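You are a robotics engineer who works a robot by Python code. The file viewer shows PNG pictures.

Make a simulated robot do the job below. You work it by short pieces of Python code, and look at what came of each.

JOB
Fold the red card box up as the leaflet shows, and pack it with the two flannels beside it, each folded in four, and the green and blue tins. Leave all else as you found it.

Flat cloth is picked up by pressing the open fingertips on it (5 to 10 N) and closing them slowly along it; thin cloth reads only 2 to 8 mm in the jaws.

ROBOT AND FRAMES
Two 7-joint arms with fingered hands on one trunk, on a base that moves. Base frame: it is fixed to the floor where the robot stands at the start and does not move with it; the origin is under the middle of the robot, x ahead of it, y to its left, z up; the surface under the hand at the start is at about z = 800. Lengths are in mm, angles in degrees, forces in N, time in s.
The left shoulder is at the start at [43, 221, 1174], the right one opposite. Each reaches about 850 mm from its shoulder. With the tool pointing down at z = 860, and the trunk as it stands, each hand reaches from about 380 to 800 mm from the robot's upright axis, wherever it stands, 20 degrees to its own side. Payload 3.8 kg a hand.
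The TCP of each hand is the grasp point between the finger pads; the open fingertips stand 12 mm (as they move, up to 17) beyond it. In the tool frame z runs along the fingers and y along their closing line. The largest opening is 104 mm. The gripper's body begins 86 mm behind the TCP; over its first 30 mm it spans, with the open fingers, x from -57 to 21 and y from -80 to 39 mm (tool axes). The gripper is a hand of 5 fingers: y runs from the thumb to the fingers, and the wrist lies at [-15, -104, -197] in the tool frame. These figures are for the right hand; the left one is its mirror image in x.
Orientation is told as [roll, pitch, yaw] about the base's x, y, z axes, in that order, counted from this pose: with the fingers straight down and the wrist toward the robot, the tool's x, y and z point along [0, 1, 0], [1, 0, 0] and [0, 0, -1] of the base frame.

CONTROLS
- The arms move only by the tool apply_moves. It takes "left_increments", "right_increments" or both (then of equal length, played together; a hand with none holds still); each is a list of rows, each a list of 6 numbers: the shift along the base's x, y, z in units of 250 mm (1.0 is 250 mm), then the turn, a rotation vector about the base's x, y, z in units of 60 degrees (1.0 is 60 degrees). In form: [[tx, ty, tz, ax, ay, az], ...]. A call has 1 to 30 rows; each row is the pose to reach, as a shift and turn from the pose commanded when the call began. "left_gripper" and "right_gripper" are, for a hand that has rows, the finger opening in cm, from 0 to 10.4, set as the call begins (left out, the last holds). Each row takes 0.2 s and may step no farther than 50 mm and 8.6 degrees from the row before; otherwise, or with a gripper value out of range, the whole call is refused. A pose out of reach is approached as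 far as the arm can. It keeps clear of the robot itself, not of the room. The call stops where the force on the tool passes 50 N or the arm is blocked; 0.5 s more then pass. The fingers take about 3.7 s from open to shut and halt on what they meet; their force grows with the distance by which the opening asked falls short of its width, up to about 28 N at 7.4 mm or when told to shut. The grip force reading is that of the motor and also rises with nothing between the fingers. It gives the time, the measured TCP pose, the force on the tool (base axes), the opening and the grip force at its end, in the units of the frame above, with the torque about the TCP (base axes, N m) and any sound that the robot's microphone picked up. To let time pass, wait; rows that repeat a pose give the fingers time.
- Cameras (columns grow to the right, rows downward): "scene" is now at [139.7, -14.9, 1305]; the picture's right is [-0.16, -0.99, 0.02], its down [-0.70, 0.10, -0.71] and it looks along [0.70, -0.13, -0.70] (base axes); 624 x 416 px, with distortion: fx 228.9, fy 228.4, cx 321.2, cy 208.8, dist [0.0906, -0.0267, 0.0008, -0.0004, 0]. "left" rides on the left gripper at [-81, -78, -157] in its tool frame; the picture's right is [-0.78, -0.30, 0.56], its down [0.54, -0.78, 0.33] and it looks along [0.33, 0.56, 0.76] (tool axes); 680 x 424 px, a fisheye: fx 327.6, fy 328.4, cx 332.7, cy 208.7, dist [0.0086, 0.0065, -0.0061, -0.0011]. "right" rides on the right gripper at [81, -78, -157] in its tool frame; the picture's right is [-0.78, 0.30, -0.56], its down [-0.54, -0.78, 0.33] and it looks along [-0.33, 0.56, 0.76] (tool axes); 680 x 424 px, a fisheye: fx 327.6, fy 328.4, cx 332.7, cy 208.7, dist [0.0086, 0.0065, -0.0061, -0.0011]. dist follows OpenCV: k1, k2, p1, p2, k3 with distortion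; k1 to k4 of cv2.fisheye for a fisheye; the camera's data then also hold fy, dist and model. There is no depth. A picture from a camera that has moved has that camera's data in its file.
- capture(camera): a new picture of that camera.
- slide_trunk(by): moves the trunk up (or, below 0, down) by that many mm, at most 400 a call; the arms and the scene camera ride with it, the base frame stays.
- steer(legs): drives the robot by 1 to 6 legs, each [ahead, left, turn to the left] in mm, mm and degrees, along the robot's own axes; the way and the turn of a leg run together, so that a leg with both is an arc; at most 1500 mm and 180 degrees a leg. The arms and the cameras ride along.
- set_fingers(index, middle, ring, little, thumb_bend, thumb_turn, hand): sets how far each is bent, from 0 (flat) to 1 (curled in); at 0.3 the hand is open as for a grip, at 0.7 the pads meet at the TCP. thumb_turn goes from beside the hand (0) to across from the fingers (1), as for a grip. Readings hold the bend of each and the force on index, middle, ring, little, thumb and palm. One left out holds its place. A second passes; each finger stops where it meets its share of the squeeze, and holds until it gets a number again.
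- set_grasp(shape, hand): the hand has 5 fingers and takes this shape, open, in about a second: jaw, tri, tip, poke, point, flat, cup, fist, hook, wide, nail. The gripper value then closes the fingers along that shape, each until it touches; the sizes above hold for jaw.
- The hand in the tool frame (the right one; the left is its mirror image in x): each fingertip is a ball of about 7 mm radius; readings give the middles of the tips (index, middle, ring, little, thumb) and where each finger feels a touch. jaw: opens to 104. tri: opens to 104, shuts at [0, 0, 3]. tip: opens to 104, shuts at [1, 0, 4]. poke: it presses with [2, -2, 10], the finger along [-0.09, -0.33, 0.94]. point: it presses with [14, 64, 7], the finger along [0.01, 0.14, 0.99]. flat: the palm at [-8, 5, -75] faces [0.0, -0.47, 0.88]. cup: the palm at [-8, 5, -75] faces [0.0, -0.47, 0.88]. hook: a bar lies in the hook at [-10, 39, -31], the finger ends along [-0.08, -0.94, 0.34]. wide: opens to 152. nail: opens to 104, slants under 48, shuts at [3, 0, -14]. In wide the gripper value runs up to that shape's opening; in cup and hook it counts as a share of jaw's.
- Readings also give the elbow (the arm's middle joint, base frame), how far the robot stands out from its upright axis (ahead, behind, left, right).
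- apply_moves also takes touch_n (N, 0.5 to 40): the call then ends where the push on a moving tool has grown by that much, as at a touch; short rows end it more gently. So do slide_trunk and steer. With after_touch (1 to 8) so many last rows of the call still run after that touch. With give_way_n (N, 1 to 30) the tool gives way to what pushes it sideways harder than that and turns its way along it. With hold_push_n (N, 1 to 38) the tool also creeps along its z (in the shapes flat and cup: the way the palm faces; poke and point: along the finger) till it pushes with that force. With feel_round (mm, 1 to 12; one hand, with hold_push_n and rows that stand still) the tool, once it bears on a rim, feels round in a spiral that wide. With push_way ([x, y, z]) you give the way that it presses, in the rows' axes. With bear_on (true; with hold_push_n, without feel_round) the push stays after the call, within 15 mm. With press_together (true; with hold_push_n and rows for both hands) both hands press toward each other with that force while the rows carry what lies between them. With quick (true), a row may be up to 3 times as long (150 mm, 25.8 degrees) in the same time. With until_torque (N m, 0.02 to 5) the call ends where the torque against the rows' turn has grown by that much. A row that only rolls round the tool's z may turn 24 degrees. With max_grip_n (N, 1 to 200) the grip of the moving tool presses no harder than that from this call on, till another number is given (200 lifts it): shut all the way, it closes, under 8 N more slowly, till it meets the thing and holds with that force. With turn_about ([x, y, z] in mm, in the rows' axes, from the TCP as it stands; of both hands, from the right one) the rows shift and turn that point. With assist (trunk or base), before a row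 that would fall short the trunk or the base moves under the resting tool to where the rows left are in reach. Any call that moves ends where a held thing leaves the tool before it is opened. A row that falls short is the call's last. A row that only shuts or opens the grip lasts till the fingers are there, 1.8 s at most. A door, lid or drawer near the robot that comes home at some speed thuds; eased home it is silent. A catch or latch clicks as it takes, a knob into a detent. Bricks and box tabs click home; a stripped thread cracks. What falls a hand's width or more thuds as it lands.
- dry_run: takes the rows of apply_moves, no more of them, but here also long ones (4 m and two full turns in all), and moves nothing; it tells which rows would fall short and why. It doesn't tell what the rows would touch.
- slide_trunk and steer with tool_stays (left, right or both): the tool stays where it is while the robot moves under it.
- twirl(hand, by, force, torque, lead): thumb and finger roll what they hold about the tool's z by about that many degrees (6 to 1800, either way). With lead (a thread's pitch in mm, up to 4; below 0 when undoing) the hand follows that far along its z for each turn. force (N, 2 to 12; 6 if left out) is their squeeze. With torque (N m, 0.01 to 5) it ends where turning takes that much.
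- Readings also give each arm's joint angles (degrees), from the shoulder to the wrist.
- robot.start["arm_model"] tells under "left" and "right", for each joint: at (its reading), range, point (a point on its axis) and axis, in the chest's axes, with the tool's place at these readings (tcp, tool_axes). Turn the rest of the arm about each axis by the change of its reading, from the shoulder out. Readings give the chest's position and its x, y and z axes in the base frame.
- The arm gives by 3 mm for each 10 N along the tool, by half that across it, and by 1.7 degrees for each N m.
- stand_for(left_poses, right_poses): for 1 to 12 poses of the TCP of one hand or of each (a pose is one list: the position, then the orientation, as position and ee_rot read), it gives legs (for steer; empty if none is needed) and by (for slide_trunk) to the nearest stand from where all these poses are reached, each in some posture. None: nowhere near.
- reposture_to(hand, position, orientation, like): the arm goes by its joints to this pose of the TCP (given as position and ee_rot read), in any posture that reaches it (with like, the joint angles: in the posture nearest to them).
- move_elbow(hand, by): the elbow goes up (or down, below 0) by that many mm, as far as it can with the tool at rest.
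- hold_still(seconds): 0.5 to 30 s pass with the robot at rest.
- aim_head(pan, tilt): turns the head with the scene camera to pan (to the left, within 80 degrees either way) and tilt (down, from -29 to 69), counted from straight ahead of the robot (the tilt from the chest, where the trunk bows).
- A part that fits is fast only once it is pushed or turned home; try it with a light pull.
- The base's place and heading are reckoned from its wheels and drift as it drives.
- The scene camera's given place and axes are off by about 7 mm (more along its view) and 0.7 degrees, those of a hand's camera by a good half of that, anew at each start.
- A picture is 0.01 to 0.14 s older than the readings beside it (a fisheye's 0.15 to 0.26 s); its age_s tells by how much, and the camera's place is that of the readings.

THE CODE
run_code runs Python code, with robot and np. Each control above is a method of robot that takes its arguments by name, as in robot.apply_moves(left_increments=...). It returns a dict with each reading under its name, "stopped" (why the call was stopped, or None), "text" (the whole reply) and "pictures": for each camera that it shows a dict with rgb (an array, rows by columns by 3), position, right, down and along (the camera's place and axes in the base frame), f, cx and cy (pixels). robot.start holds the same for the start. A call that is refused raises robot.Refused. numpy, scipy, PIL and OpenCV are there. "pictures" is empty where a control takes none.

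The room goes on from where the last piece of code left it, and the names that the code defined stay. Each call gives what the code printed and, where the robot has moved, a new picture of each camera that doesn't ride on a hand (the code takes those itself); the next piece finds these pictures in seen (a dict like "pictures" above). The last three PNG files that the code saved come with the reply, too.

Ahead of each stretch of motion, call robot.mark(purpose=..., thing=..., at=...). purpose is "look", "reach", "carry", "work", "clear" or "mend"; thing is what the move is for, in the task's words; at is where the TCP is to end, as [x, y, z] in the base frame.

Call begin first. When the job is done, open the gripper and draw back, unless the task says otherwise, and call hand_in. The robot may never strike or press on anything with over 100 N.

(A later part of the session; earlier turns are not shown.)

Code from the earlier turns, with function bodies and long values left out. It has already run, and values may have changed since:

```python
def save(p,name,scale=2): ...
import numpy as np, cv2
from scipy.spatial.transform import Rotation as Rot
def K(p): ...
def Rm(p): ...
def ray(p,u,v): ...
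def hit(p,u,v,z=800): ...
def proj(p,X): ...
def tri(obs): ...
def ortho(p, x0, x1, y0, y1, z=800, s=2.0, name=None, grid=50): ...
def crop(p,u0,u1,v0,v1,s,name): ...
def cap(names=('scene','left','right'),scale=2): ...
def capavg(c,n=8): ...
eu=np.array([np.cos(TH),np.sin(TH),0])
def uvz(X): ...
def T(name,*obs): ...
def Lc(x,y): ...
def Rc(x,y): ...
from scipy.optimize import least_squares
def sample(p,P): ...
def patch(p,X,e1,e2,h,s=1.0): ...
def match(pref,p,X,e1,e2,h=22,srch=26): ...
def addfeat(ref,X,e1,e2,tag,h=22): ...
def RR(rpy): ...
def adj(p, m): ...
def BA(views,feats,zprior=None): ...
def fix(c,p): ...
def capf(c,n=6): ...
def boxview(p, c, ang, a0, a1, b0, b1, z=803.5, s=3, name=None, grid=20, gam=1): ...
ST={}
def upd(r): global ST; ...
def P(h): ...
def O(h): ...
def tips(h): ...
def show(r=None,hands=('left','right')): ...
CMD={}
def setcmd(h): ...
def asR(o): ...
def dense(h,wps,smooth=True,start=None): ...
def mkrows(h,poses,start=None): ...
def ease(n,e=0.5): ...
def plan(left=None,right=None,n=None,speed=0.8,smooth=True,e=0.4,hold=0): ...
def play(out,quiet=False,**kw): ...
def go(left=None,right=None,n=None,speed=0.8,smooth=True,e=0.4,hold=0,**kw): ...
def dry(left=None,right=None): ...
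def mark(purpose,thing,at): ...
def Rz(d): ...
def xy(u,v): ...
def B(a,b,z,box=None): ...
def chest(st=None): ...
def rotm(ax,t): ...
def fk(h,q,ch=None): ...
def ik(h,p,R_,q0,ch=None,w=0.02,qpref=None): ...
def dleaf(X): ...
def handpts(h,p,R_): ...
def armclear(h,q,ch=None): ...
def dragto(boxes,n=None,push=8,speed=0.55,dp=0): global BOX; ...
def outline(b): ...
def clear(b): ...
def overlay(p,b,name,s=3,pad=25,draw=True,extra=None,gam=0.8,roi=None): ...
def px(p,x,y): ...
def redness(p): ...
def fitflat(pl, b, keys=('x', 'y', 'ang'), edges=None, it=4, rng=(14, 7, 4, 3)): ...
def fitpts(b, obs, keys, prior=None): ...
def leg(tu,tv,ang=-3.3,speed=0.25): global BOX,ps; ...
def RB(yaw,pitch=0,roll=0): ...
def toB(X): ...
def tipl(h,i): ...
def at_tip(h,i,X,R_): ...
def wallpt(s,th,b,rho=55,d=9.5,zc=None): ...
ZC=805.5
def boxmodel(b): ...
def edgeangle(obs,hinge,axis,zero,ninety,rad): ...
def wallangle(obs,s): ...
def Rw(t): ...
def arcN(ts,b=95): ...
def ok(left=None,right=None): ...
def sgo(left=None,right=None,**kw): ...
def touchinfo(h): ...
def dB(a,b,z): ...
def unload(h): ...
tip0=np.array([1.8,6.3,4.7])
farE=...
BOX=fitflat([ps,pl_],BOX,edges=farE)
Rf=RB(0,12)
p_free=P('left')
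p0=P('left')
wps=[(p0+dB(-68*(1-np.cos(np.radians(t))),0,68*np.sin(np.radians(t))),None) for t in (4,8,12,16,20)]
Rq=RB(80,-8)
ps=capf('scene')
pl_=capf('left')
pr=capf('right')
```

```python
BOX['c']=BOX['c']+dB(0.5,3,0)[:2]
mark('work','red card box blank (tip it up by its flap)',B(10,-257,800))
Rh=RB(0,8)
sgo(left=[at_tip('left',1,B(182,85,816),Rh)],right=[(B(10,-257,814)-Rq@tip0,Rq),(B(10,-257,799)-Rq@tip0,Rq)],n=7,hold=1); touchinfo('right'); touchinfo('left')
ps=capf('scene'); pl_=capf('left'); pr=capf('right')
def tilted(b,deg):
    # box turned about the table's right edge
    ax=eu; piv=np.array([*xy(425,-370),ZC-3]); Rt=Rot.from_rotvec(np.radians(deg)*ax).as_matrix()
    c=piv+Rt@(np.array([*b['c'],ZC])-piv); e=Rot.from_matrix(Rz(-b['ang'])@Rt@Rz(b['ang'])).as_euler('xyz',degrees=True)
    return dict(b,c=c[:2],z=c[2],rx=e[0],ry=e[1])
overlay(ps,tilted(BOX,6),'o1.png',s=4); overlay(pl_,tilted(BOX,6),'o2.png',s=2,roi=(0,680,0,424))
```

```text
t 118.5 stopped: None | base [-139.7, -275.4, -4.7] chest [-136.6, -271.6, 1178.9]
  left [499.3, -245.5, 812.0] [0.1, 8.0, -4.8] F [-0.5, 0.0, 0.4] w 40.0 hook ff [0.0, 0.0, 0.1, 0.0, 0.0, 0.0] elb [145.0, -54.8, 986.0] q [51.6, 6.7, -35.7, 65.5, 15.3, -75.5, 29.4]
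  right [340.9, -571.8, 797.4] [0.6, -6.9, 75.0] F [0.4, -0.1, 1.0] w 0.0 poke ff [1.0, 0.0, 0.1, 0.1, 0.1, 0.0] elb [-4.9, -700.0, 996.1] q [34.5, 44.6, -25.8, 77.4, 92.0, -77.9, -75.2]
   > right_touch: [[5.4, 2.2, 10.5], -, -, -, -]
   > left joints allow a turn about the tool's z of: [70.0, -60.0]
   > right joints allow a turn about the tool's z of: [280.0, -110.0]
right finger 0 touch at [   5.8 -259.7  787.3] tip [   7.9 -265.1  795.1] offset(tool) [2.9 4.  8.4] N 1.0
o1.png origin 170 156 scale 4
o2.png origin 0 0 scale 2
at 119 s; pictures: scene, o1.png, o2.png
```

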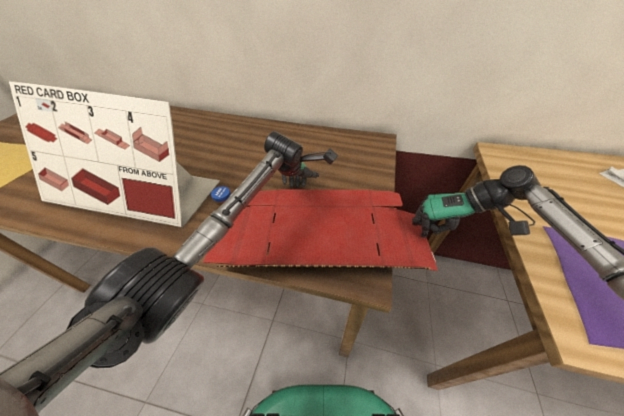

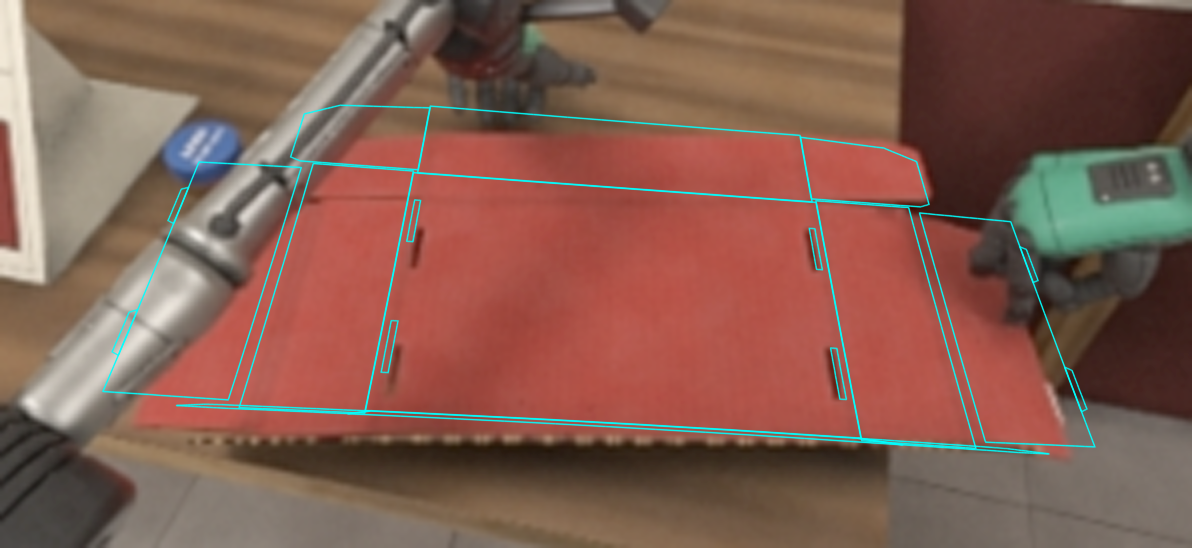

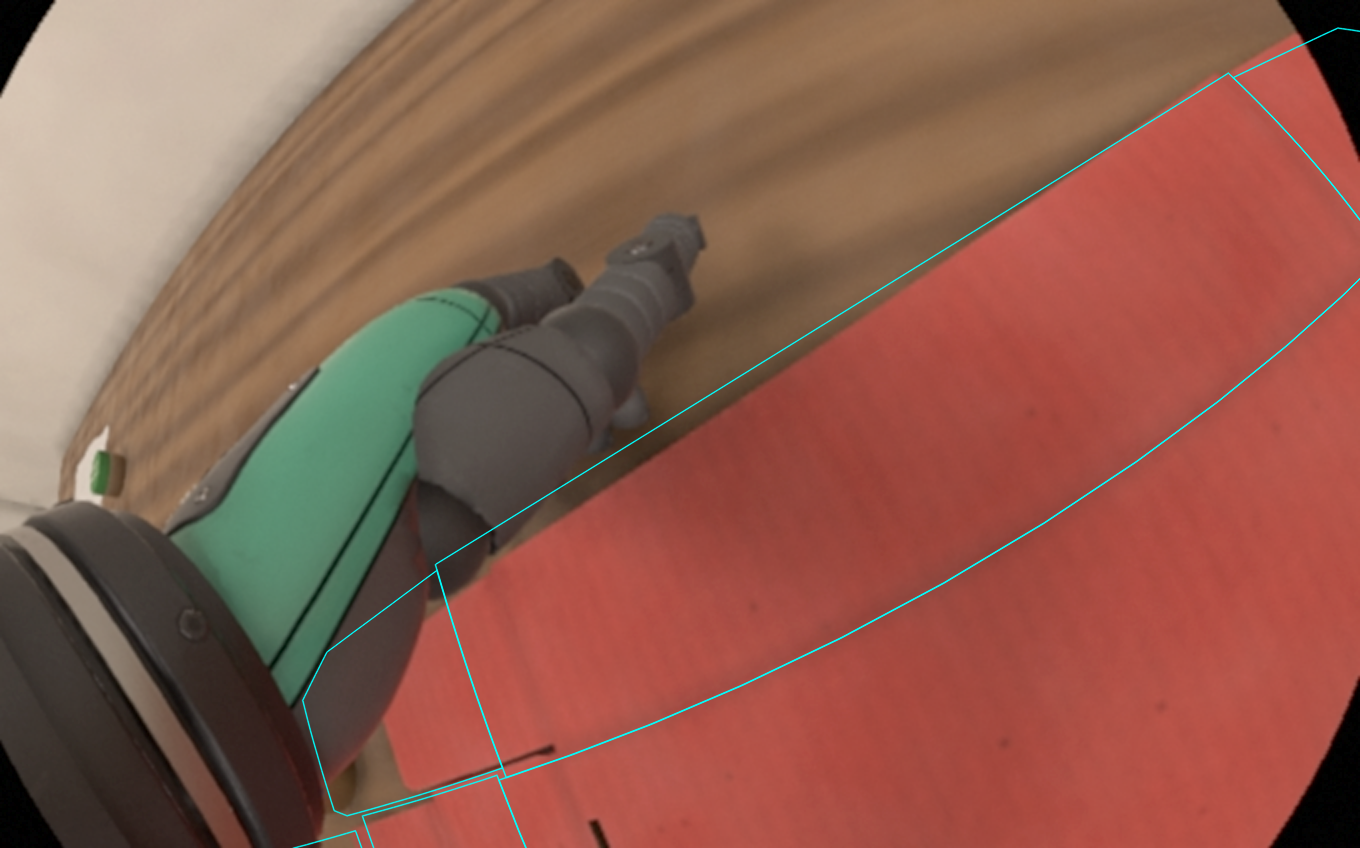

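```python
def fittilt(obs):
    f=lambda x:np.concatenate([proj(p,boxmodel(tilted(dict(BOX,c=BOX['c']+x[1:3]),x[0]))[n][i])[0]-[u,v] for (n,i),(p,u,v) in obs]+[x[1:3]*0.3])
    s=least_squares(f,[3,0,0]); print('tilt',s.x,s.fun); return s.x[0]
t=fittilt([(('IL',2),px(ps,135,426)),(('F',1),px(pl_,478,580)),(('floor',0),px(pl_,555,748)),(('F',2),px(pl_,1226,72))])
go(right=[(CMD['right'][0]+dB(0,8,-11),None)],n=4,hold=1); touchinfo('right')
ps=capf('scene'); pl_=capf('left'); pr=capf('right')
overlay(ps,tilted(BOX,7),'o1.png',s=4); overlay(pl_,tilted(BOX,7),'o2.png',s=2,roi=(0,680,0,424)); save(pr,'right.png')
```

```text
tilt [ 1.97  1.12 -1.41] [-2.8  -2.61  5.31 -8.36 -3.03  5.53 -1.01  4.08  0.34 -0.42]
t 120.0 stopped: None | base [-139.7, -275.5, -4.7] chest [-136.7, -271.8, 1178.9]
  right [341.4, -564.7, 786.5] [0.6, -6.9, 75.0] F [0.2, -1.5, 1.5] w 0.0 poke ff [1.7, 0.0, 0.1, 0.1, 0.0, 0.0] elb [-3.9, -696.1, 991.1] q [34.2, 43.5, -26.5, 76.8, 91.2, -76.8, -75.5]
   > right_touch: [[4.9, 4.0, 11.4], -, -, -, -]
   > right joints allow a turn about the tool's z of: [170.0, -110.0]
right finger 0 touch at [   6.5 -250.8  775.7] tip [   9.3 -256.   783.6] offset(tool) [3.6 3.7 8.4] N 1.7
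o1.png origin 169 155 scale 4
o2.png origin 0 0 scale 2
at 120 s; pictures: scene, o1.png, o2.png, right.png
```

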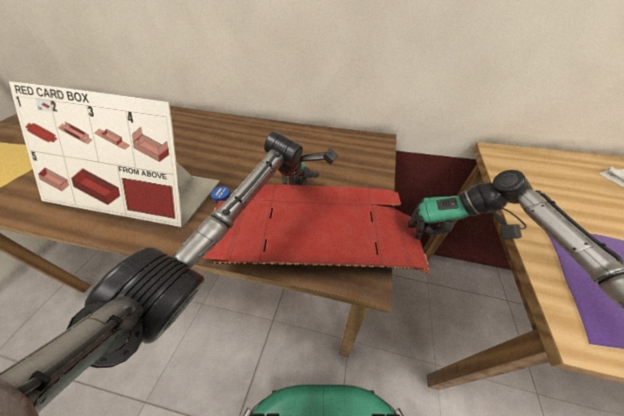

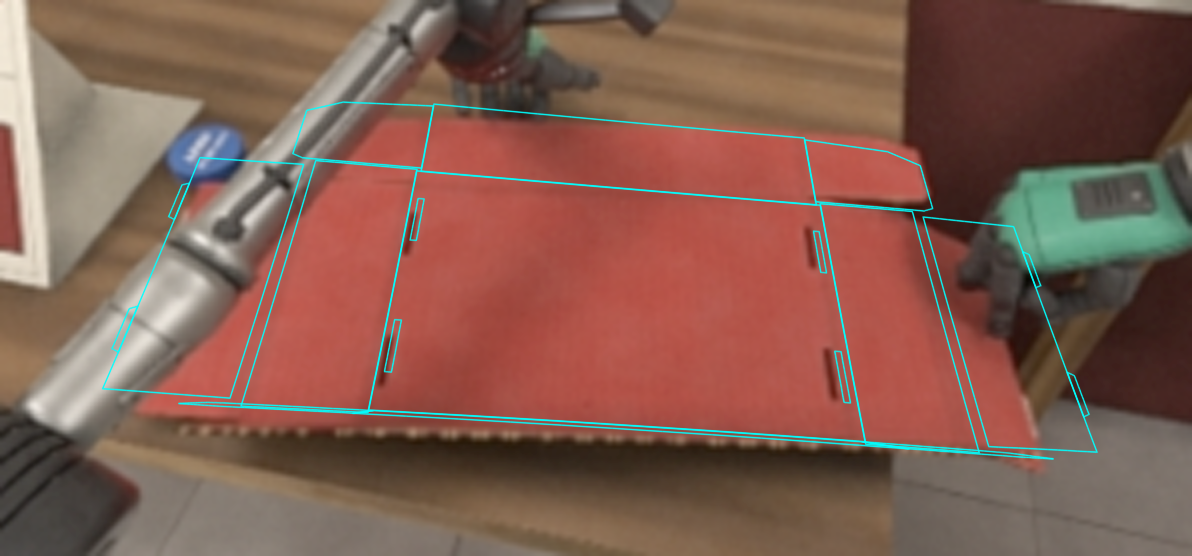

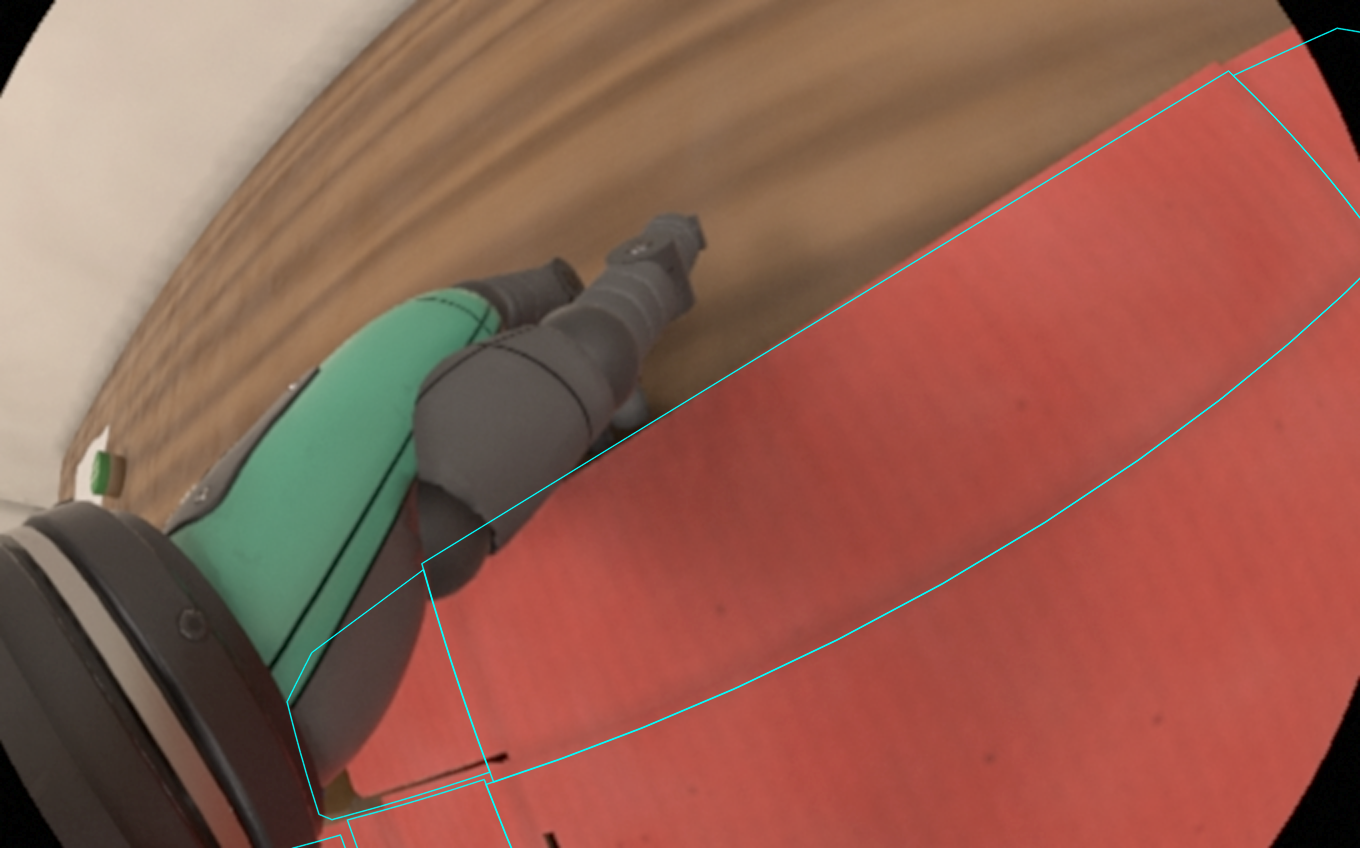

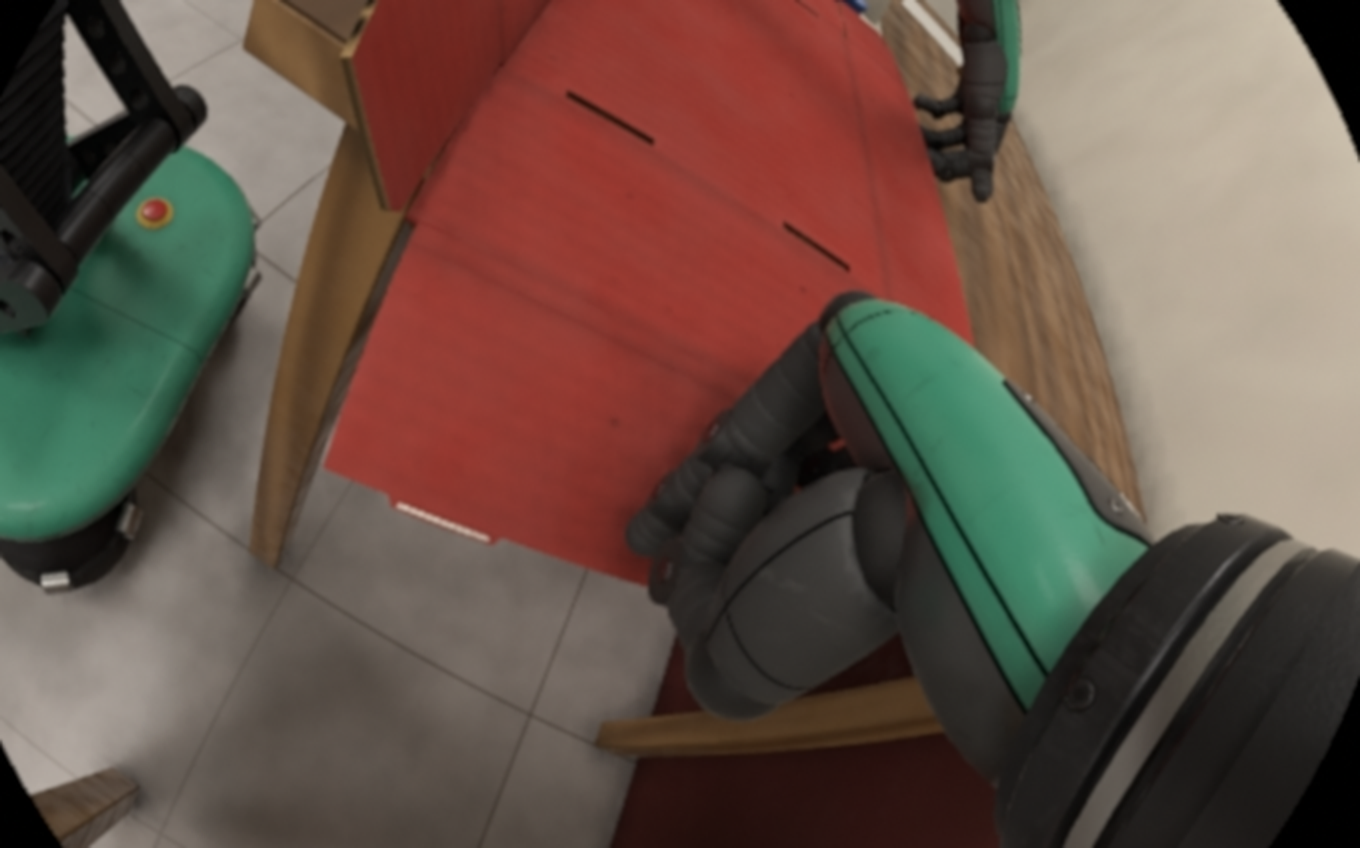

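```python
t=fittilt([(('IL',2),px(ps,137,412)),(('slotR-1',1),px(ps,836,398)),(('slotR1',1),px(ps,808,228)),(('slotL-1',1),px(ps,381,385)),(('floor',0),px(pl_,508,756)),(('F',2),px(pl_,1216,61))])
go(right=[(CMD['right'][0]+dB(0,0,-6),None)],left=[at_tip('left',1,B(180,85,812.5),Rh)],n=3,hold=1,quiet=True); touchinfo('right'); touchinfo('left')
go(left=[at_tip('left',1,B(147,85,812.5),Rh)],n=5,hold=1); touchinfo('left'); touchinfo('right')
ps=capf('scene'); pl_=capf('left'); pr=capf('right')
overlay(ps,tilted(BOX,6),'o1.png',s=4); overlay(pl_,tilted(BOX,6),'o2.png',s=2,roi=(0,680,0,424)); crop(pr,400,560,0,140,6,'right.png')
```

```text
tilt [ 4.55  5.37 -1.05] [-4.88 -4.03  1.54 -0.68  0.94 -0.18  3.5  -2.66  1.85  0.23 -0.95  2.17  1.61 -0.31]
right finger 0 touch at [   5.8 -248.8  769.2] tip [   7.7 -254.3  777.5] offset(tool) [2.8 4.  8.9] N 1.8
t 122.8 stopped: None | base [-139.7, -275.5, -4.7] chest [-136.7, -271.8, 1178.9]
  left [466.0, -242.6, 806.5] [0.0, 8.0, -4.8] F [0.2, 0.3, 0.5] w 40.0 hook ff [0.1, 0.1, 0.0, 0.2, 0.7, 0.0] elb [130.1, -27.0, 971.1] q [47.3, 12.4, -40.0, 76.5, 17.5, -78.3, 34.6]
   > left_touch: [-, -, -, [50.2, 33.0, -44.7], [-46.1, 37.2, -39.6]]
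   > right_touch: [[4.3, 3.2, 11.0], -, -, -, -]
   > left joints allow a turn about the tool's z of: [80.0, -70.0]
left finger 3 touch at [147.4 124.4 846.2] tip [134.  121.8 832.5] offset(tool) [  2.6  11.3 -15.4] N 0.2
left finger 4 touch at [150.6  28.1 840.5] tip [162.5  25.1 841.5] offset(tool) [  3.  -11.6   2.6] N 0.7
right finger 0 touch at [   6.7 -251.6  770.3] tip [   8.4 -257.2  777.7] offset(tool) [2.6 4.2 8. ] N 2.2
o1.png origin 170 156 scale 4
o2.png origin 0 0 scale 2
at 123 s; pictures: scene, o1.png, o2.png, right.png
```

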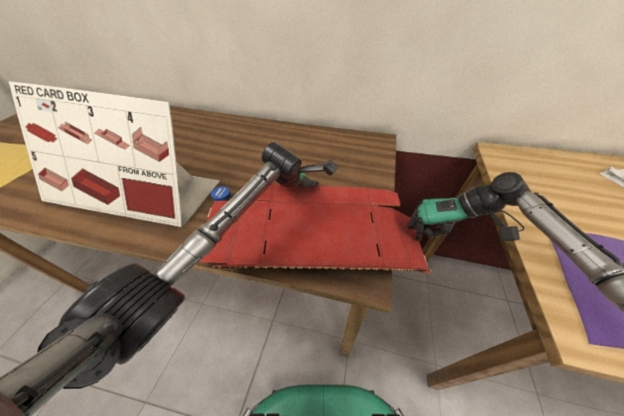

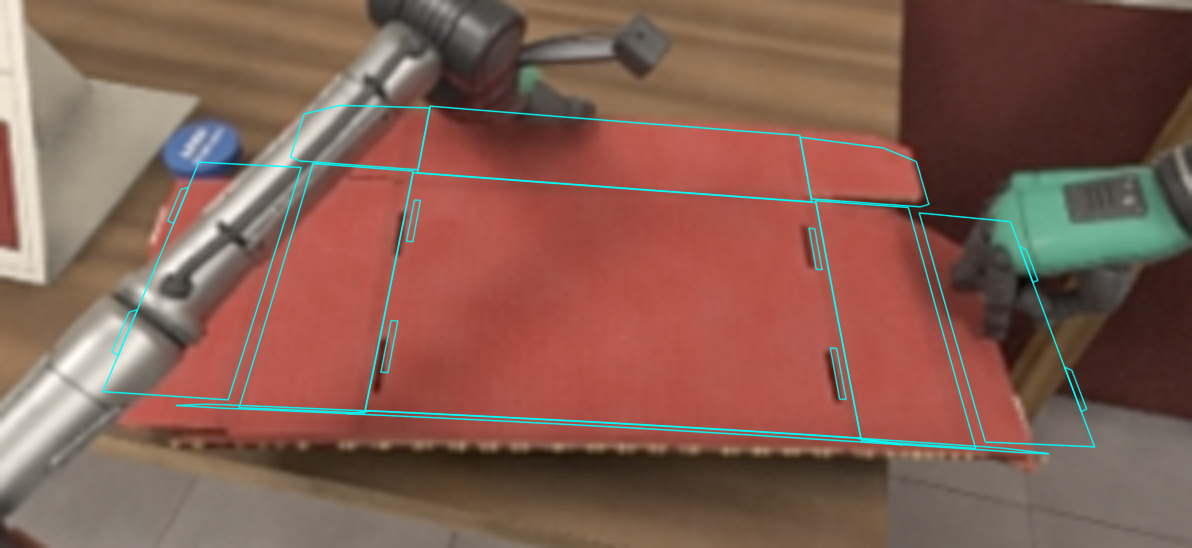

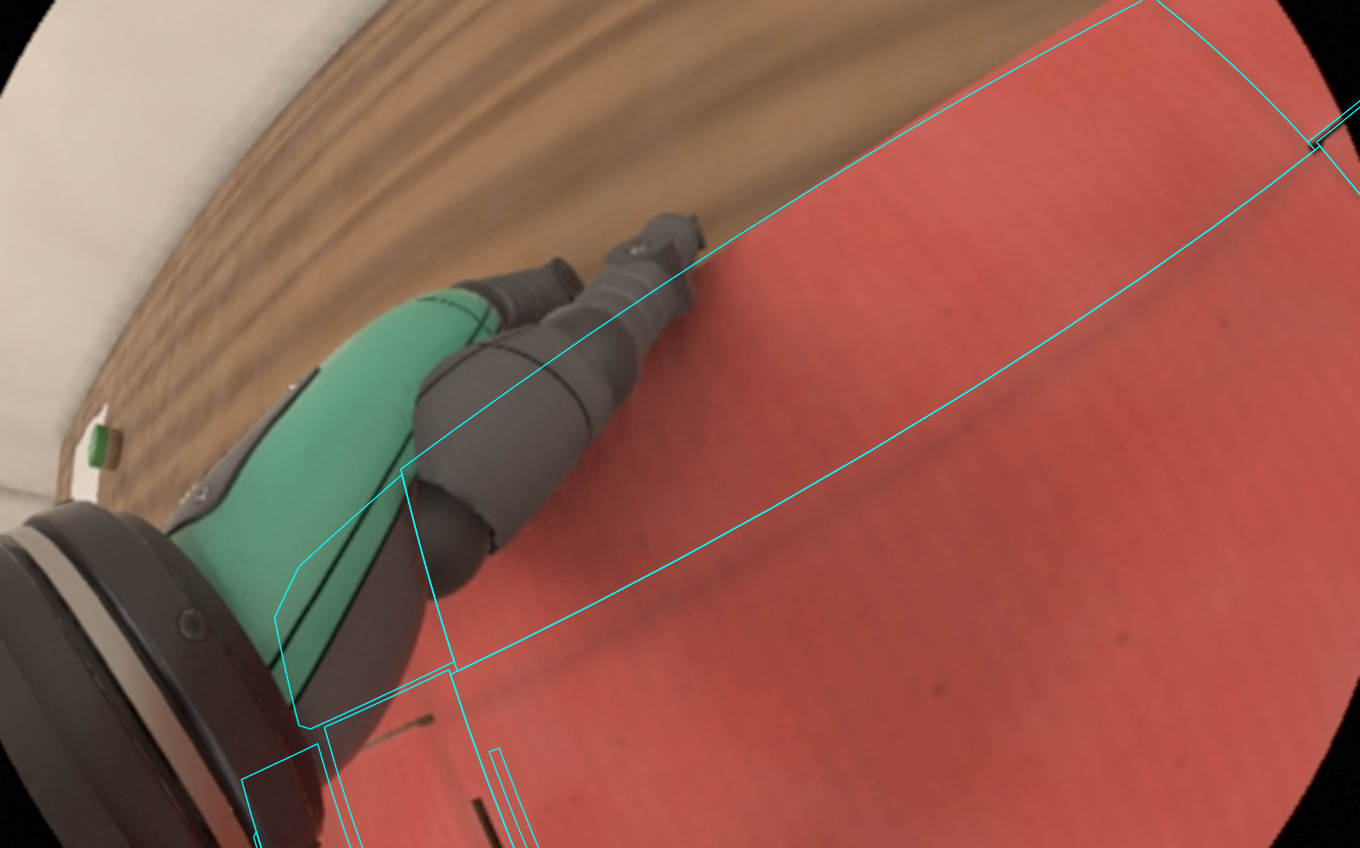

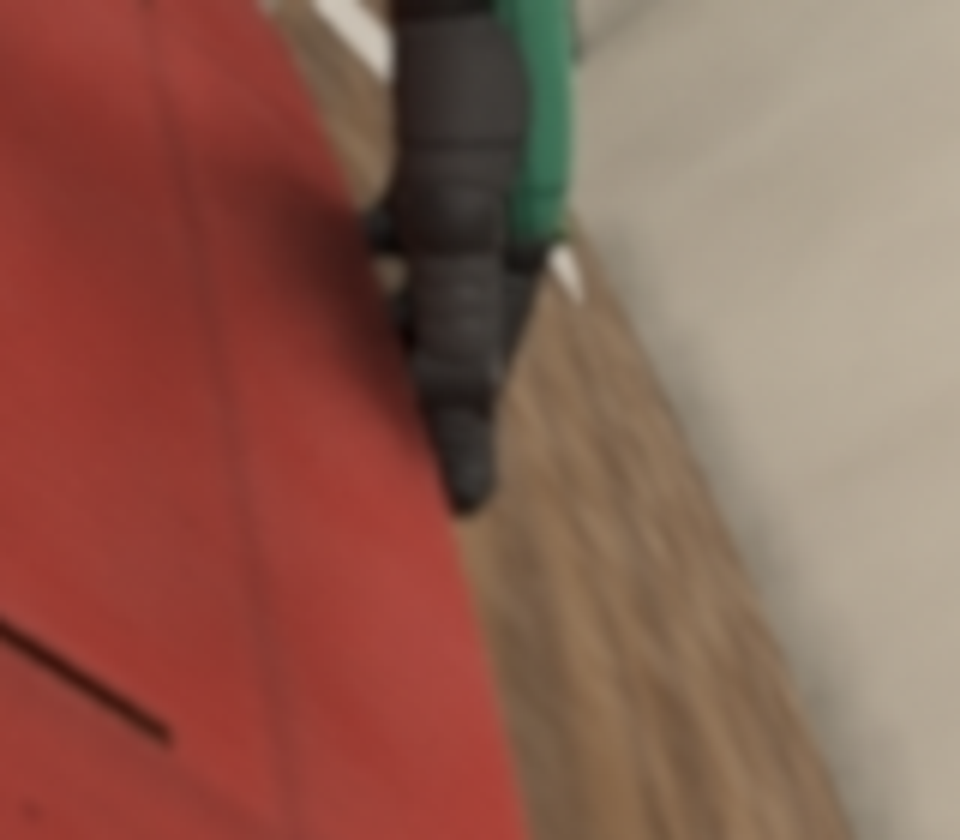

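```python
mark('reach','red card box floor',B(-28,0,816))
go(right=[(CMD['right'][0]+dB(0,-4,42),None)],n=5,quiet=True); touchinfo('left')
r=upd(robot.set_fingers(hand='left',little=0.4)); touchinfo('left'); print(toB(tips('left')))
Rp=RB(80,-19)
sgo(left=[at_tip('left',1,B(139,85,812.5),Rh)],right=[(B(-10,-120,868),RB(80,-12)),(B(-28,5,850)-Rp@tip0,Rp)],speed=0.75); touchinfo('left')
ps=capf('scene'); pl_=capf('left'); pr=capf('right')
overlay(ps,BOX,'o1.png',s=4); overlay(pl_,BOX,'o2.png',s=2,roi=(0,680,0,424)); overlay(pr,BOX,'o3.png',s=2,roi=(0,680,0,424))
```

```text
left finger 3 touch at [143.4 123.6 842.4] tip [133.  121.7 833. ] offset(tool) [  1.9   9.  -10.7] N 0.6
left finger 3 touch at [131.9 119.3 832. ] tip [128.8 118.5 824.2] offset(tool) [ 0.9  2.  -8.1] N 0.4
[[143.1  67.1 818.9]
 [146.1  84.  811. ]
 [141.  102.5 818.2]
 [128.8 118.5 824.2]
 [161.6  24.7 840.9]]
t 127.5 stopped: None | base [-139.7, -275.4, -4.7] chest [-136.3, -271.5, 1178.6]
  left [458.6, -241.1, 806.7] [0.1, 8.0, -4.8] F [-0.3, 0.0, 0.4] w 36.2 fingers ff [0.0, 0.3, 0.0, 0.0, 0.0, 0.1] elb [125.0, -21.9, 967.0] q [46.1, 13.2, -40.0, 79.0, 17.3, -79.2, 35.2]
  right [324.5, -308.3, 847.4] [0.5, -17.6, 75.2] F [0.4, -0.3, -0.6] w 0.0 poke ff [0.0, 0.1, 0.1, 0.1, 0.0, 0.0] elb [18.9, -630.1, 951.0] q [34.1, 28.7, -37.4, 99.0, 77.3, -62.9, -46.5]
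   > left joints allow a turn about the tool's z of: [90.0, -80.0]
   > right joints allow a turn about the tool's z of: [140.0, -140.0]
o1.png origin 177 165 scale 4
o2.png origin 0 0 scale 2
o3.png origin 0 0 scale 2
at 127 s; pictures: scene, o1.png, o2.png, o3.png
```

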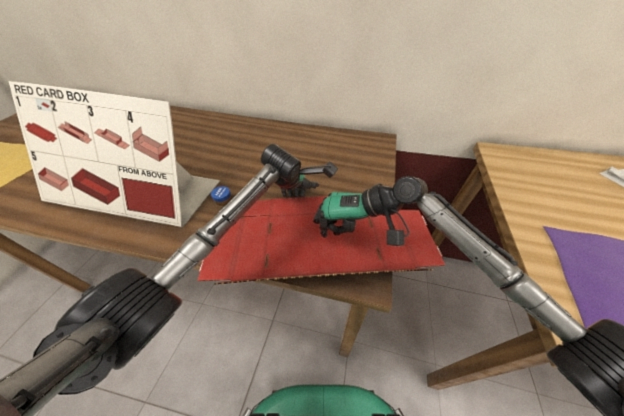

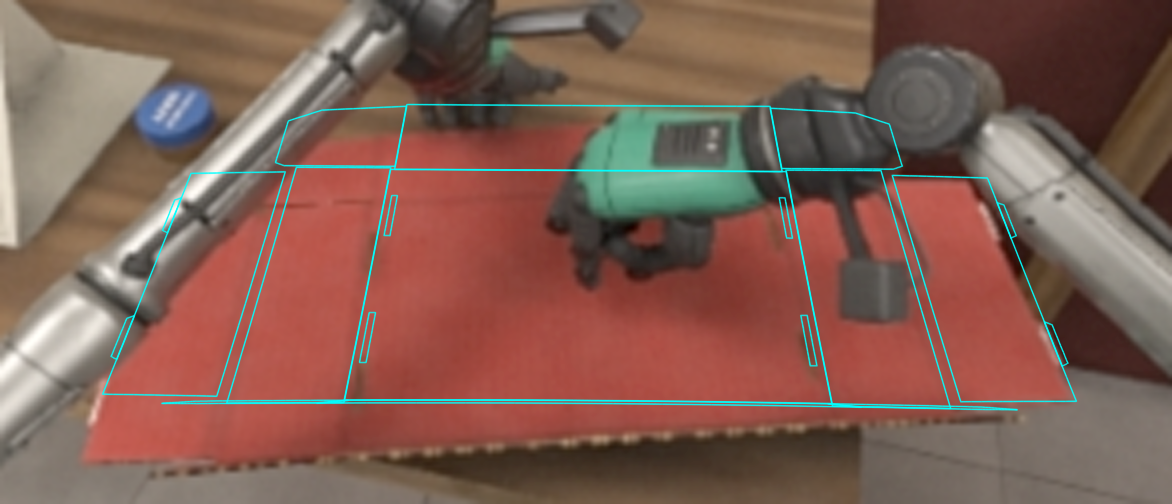

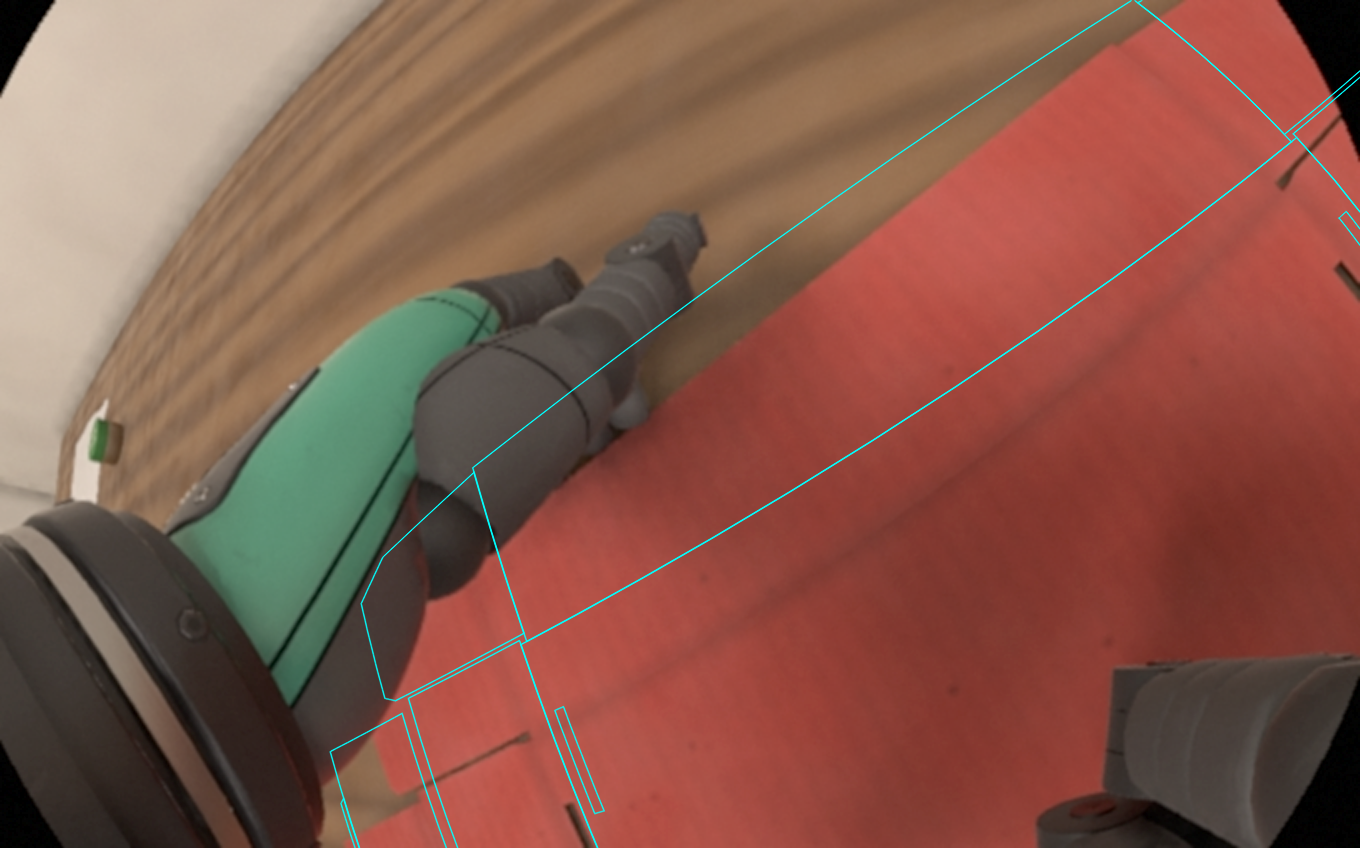

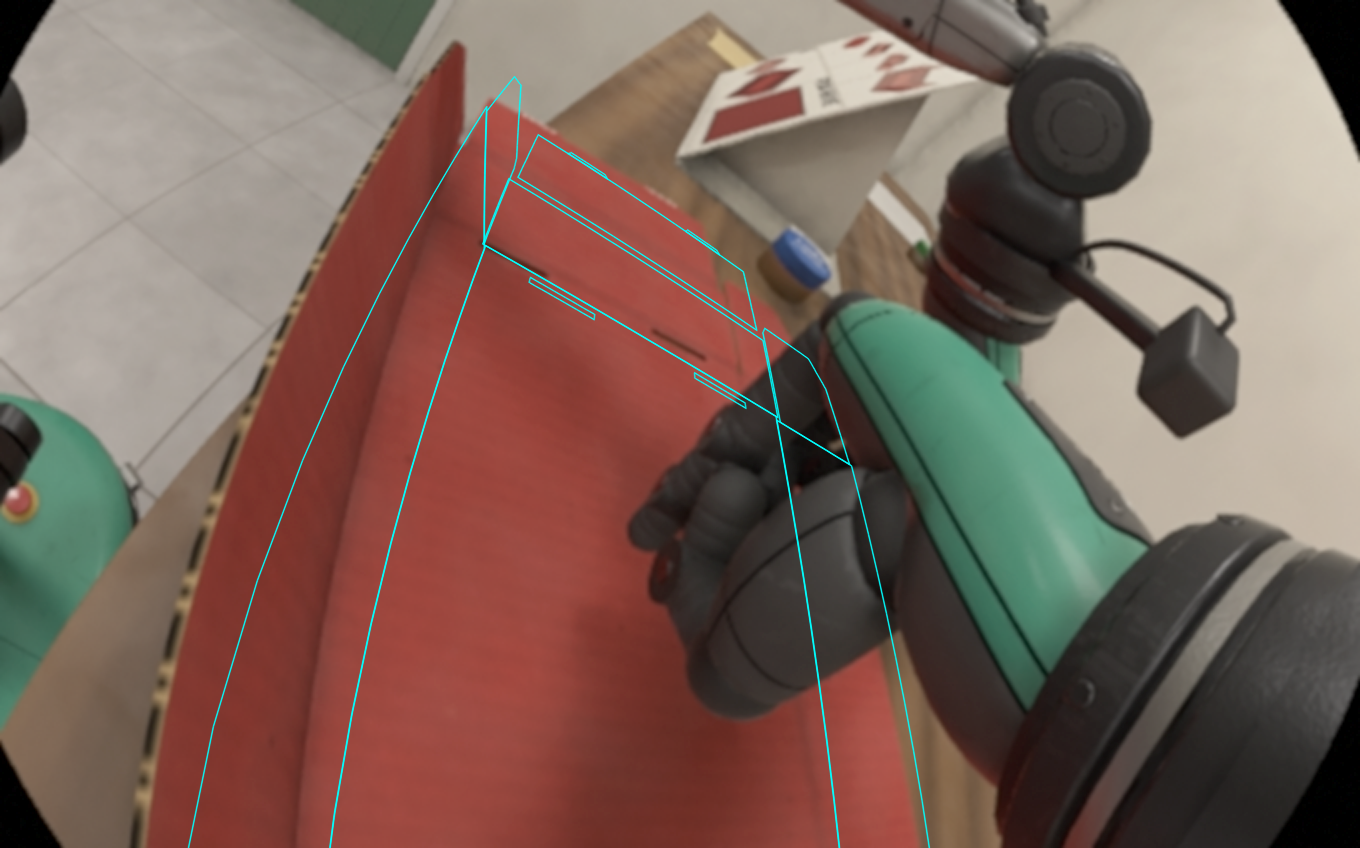

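```python
bs=fitpts(BOX,[(('IL',2),px(ps,82,462)),(('floor',0),px(ps,372,203)),(('slotR1',0),px(ps,780,250)),(('IR',1),px(ps,968,180))],['x','y','ang'])
bl=fitpts(BOX,[(('F',2),px(pl_,1115,44)),(('floor',0),px(pl_,528,736)),(('floor',1),px(pl_,1282,187)),(('slotL1',1),px(pl_,571,804))],['x','y','ang'])
BOX=dict(bl,c=(bl['c']*2+bs['c'])/3,ang=(bl['ang']+bs['ang'])/2); print(BOX,uvz([*BOX['c'],0]),[uvz(x) for x in boxmodel(BOX)['floor']])
mark('mend','far long wall of the box',B(150,80,808))
Rq=RB(80,-8); Rh=RB(0,8)
sgo(left=[at_tip('left',1,B(183,80,824),Rh)],right=[(B(-10,-120,856),RB(80,-12)),(B(0,-262,818)-Rq@tip0,Rq)],speed=0.75,quiet=True)
r=upd(robot.set_fingers(hand='left',little=0.08,thumb_turn=0.0,thumb_bend=0.3)); print(ST['left_fingertips'],ST['left_bend']); print(toB(tips('left')))
ps=capf('scene'); pl_=capf('left'); pr=capf('right')
overlay(ps,BOX,'o1.png',s=4); overlay(pl_,BOX,'o2.png',s=2,roi=(0,680,0,424)); overlay(pr,BOX,'o3.png',s=2,roi=(0,680,0,424))
```

```text
{'x': np.float64(331.3), 'y': np.float64(-302.8), 'ang': np.float64(-0.5)} res [-0.2  0.1 -0.6 -0.2 -0.1  0.1  1.  -0.6]
{'x': np.float64(333.0), 'y': np.float64(-298.6), 'ang': np.float64(-0.3)} res [-0.9 -1.3 -3.   2.9  3.6 -1.7 -1.1 -1.1]
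{'c': array([ 332.47, -299.96]), 'ang': np.float64(-0.4003383964472256), 'N': 61} [ 406.3 -188.2    0. ] [array([452.8, -23.8, 805.5]), array([ 536. , -299.5,  805.5]), array([ 359.8, -352.7,  805.5]), array([276.6, -77. , 805.5])]
[[-7.3, 32.7, -17.4], [9.6, 36.7, -10.0], [28.1, 30.6, -16.4], [50.2, 59.1, -21.2], [-105.0, -8.7, -70.9]] [0.59, 0.52, 0.58, 0.23, 0.33, 0.03]
[[179.2  62.2 830.5]
 [182.1  79.  822.6]
 [177.1  97.6 829.8]
 [206.  119.6 830.6]
 [145.4 -35.4 889.3]]
o1.png origin 170 168 scale 4
o2.png origin 0 0 scale 2
o3.png origin 0 0 scale 2
at 131 s; pictures: scene, o1.png, o2.png, o3.png
```

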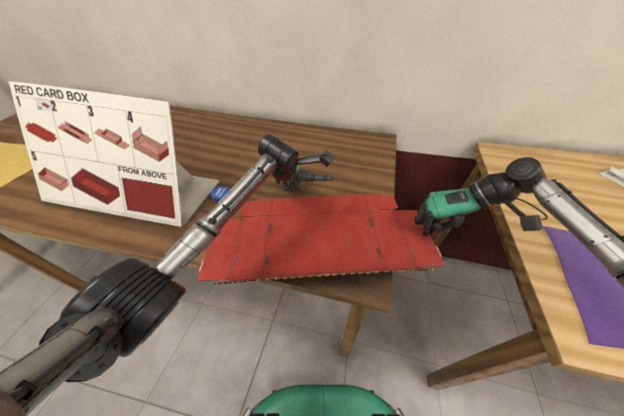

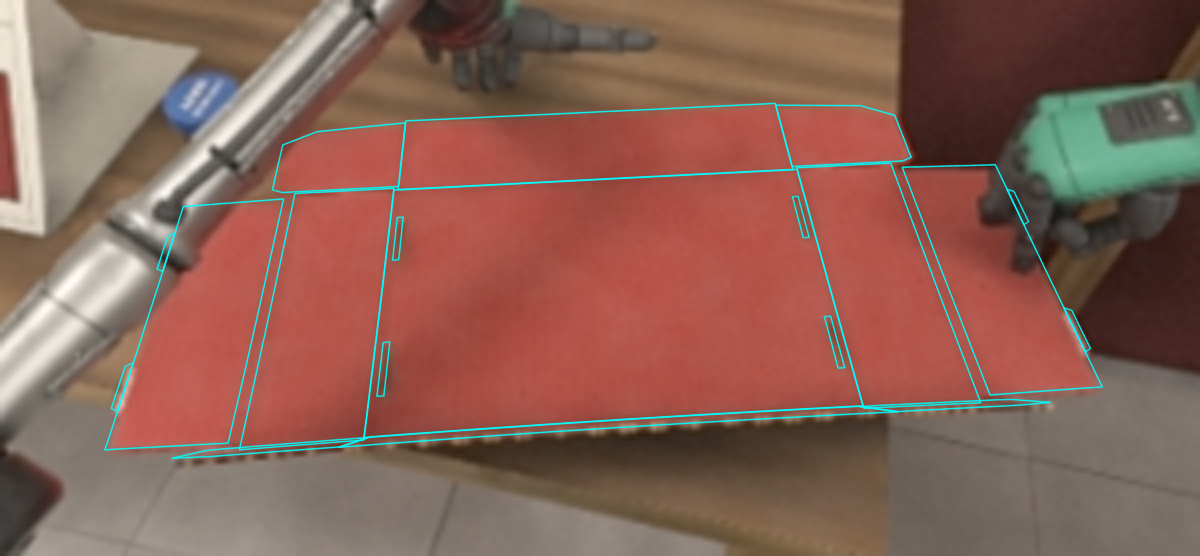

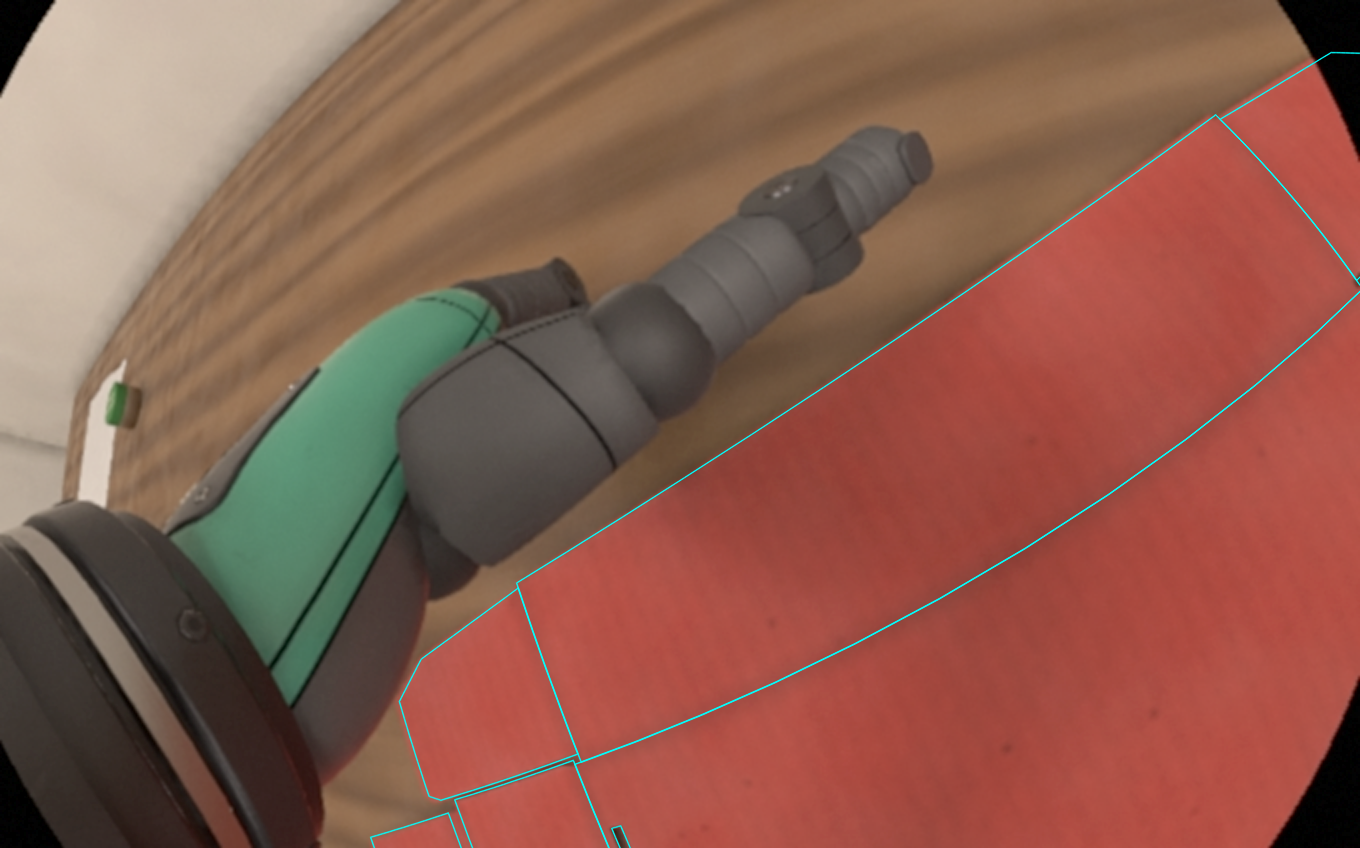

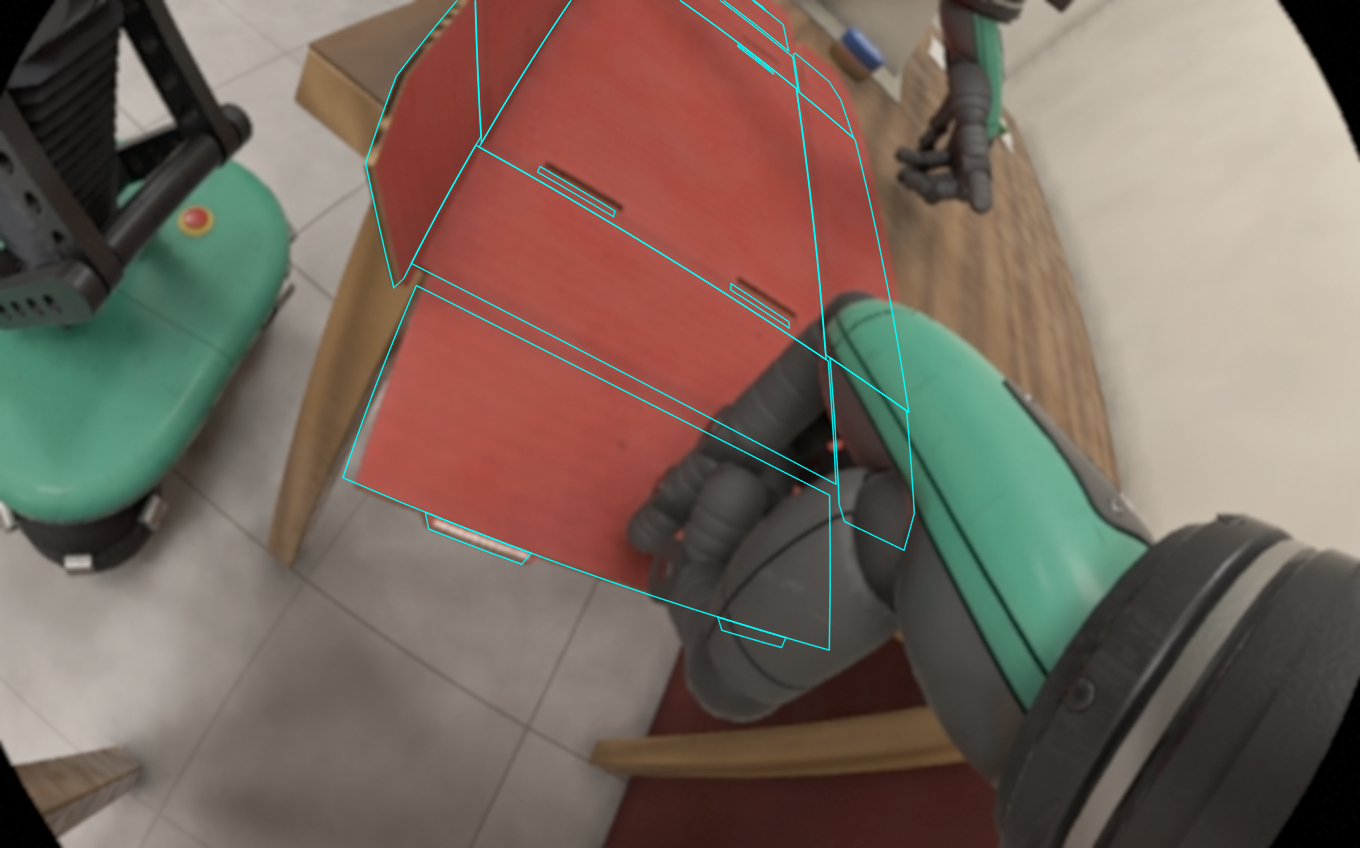

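```python
mark('work','red card box blank (tip it up by its flap)',B(-10,-252,780))
sgo(left=[at_tip('left',1,B(181,80,812.5),Rh)],right=[(B(-10,-255,806)-Rq@tip0,Rq),(B(-10,-252,780)-Rq@tip0,Rq)],n=8,hold=1); touchinfo('right'); touchinfo('left')
ps=capf('scene'); pl_=capf('left'); pr=capf('right')
overlay(ps,tilted(BOX,6),'o1.png',s=4); overlay(pl_,tilted(BOX,6),'o2.png',s=2,roi=(0,680,0,424)); save(pr,'right.png')
```

```text
t 133.1 stopped: None | base [-139.7, -275.4, -4.7] chest [-136.6, -271.6, 1178.6]
  left [475.8, -231.2, 807.1] [0.0, 8.1, -0.6] F [-0.5, 0.2, 0.3] w 118.6 fingers ff [0.1, 0.0, 0.0, 0.1, 0.0, 0.1] elb [133.1, -27.9, 973.1] q [48.1, 12.0, -38.9, 74.4, 16.1, -78.7, 37.0]
  right [320.8, -559.2, 778.9] [0.4, -6.7, 79.4] F [0.6, -1.0, 1.2] w 0.0 poke ff [1.6, 0.0, 0.0, 0.0, 0.1, 0.0] elb [-14.0, -701.9, 992.2] q [32.1, 45.5, -27.8, 79.6, 93.2, -77.1, -78.4]
   > right_touch: [[6.3, -0.3, 9.5], -, -, -, -]
   > left joints allow a turn about the tool's z of: [80.0, -70.0]
   > right joints allow a turn about the tool's z of: [170.0, -110.0]
right finger 0 touch at [ -16.  -257.4  769.5] tip [ -12.5 -261.3  777.2] offset(tool) [4.1 2.3 8.1] N 1.6
o1.png origin 163 163 scale 4
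o2.png origin 0 0 scale 2
at 133 s; pictures: scene, o1.png, o2.png, right.png
```

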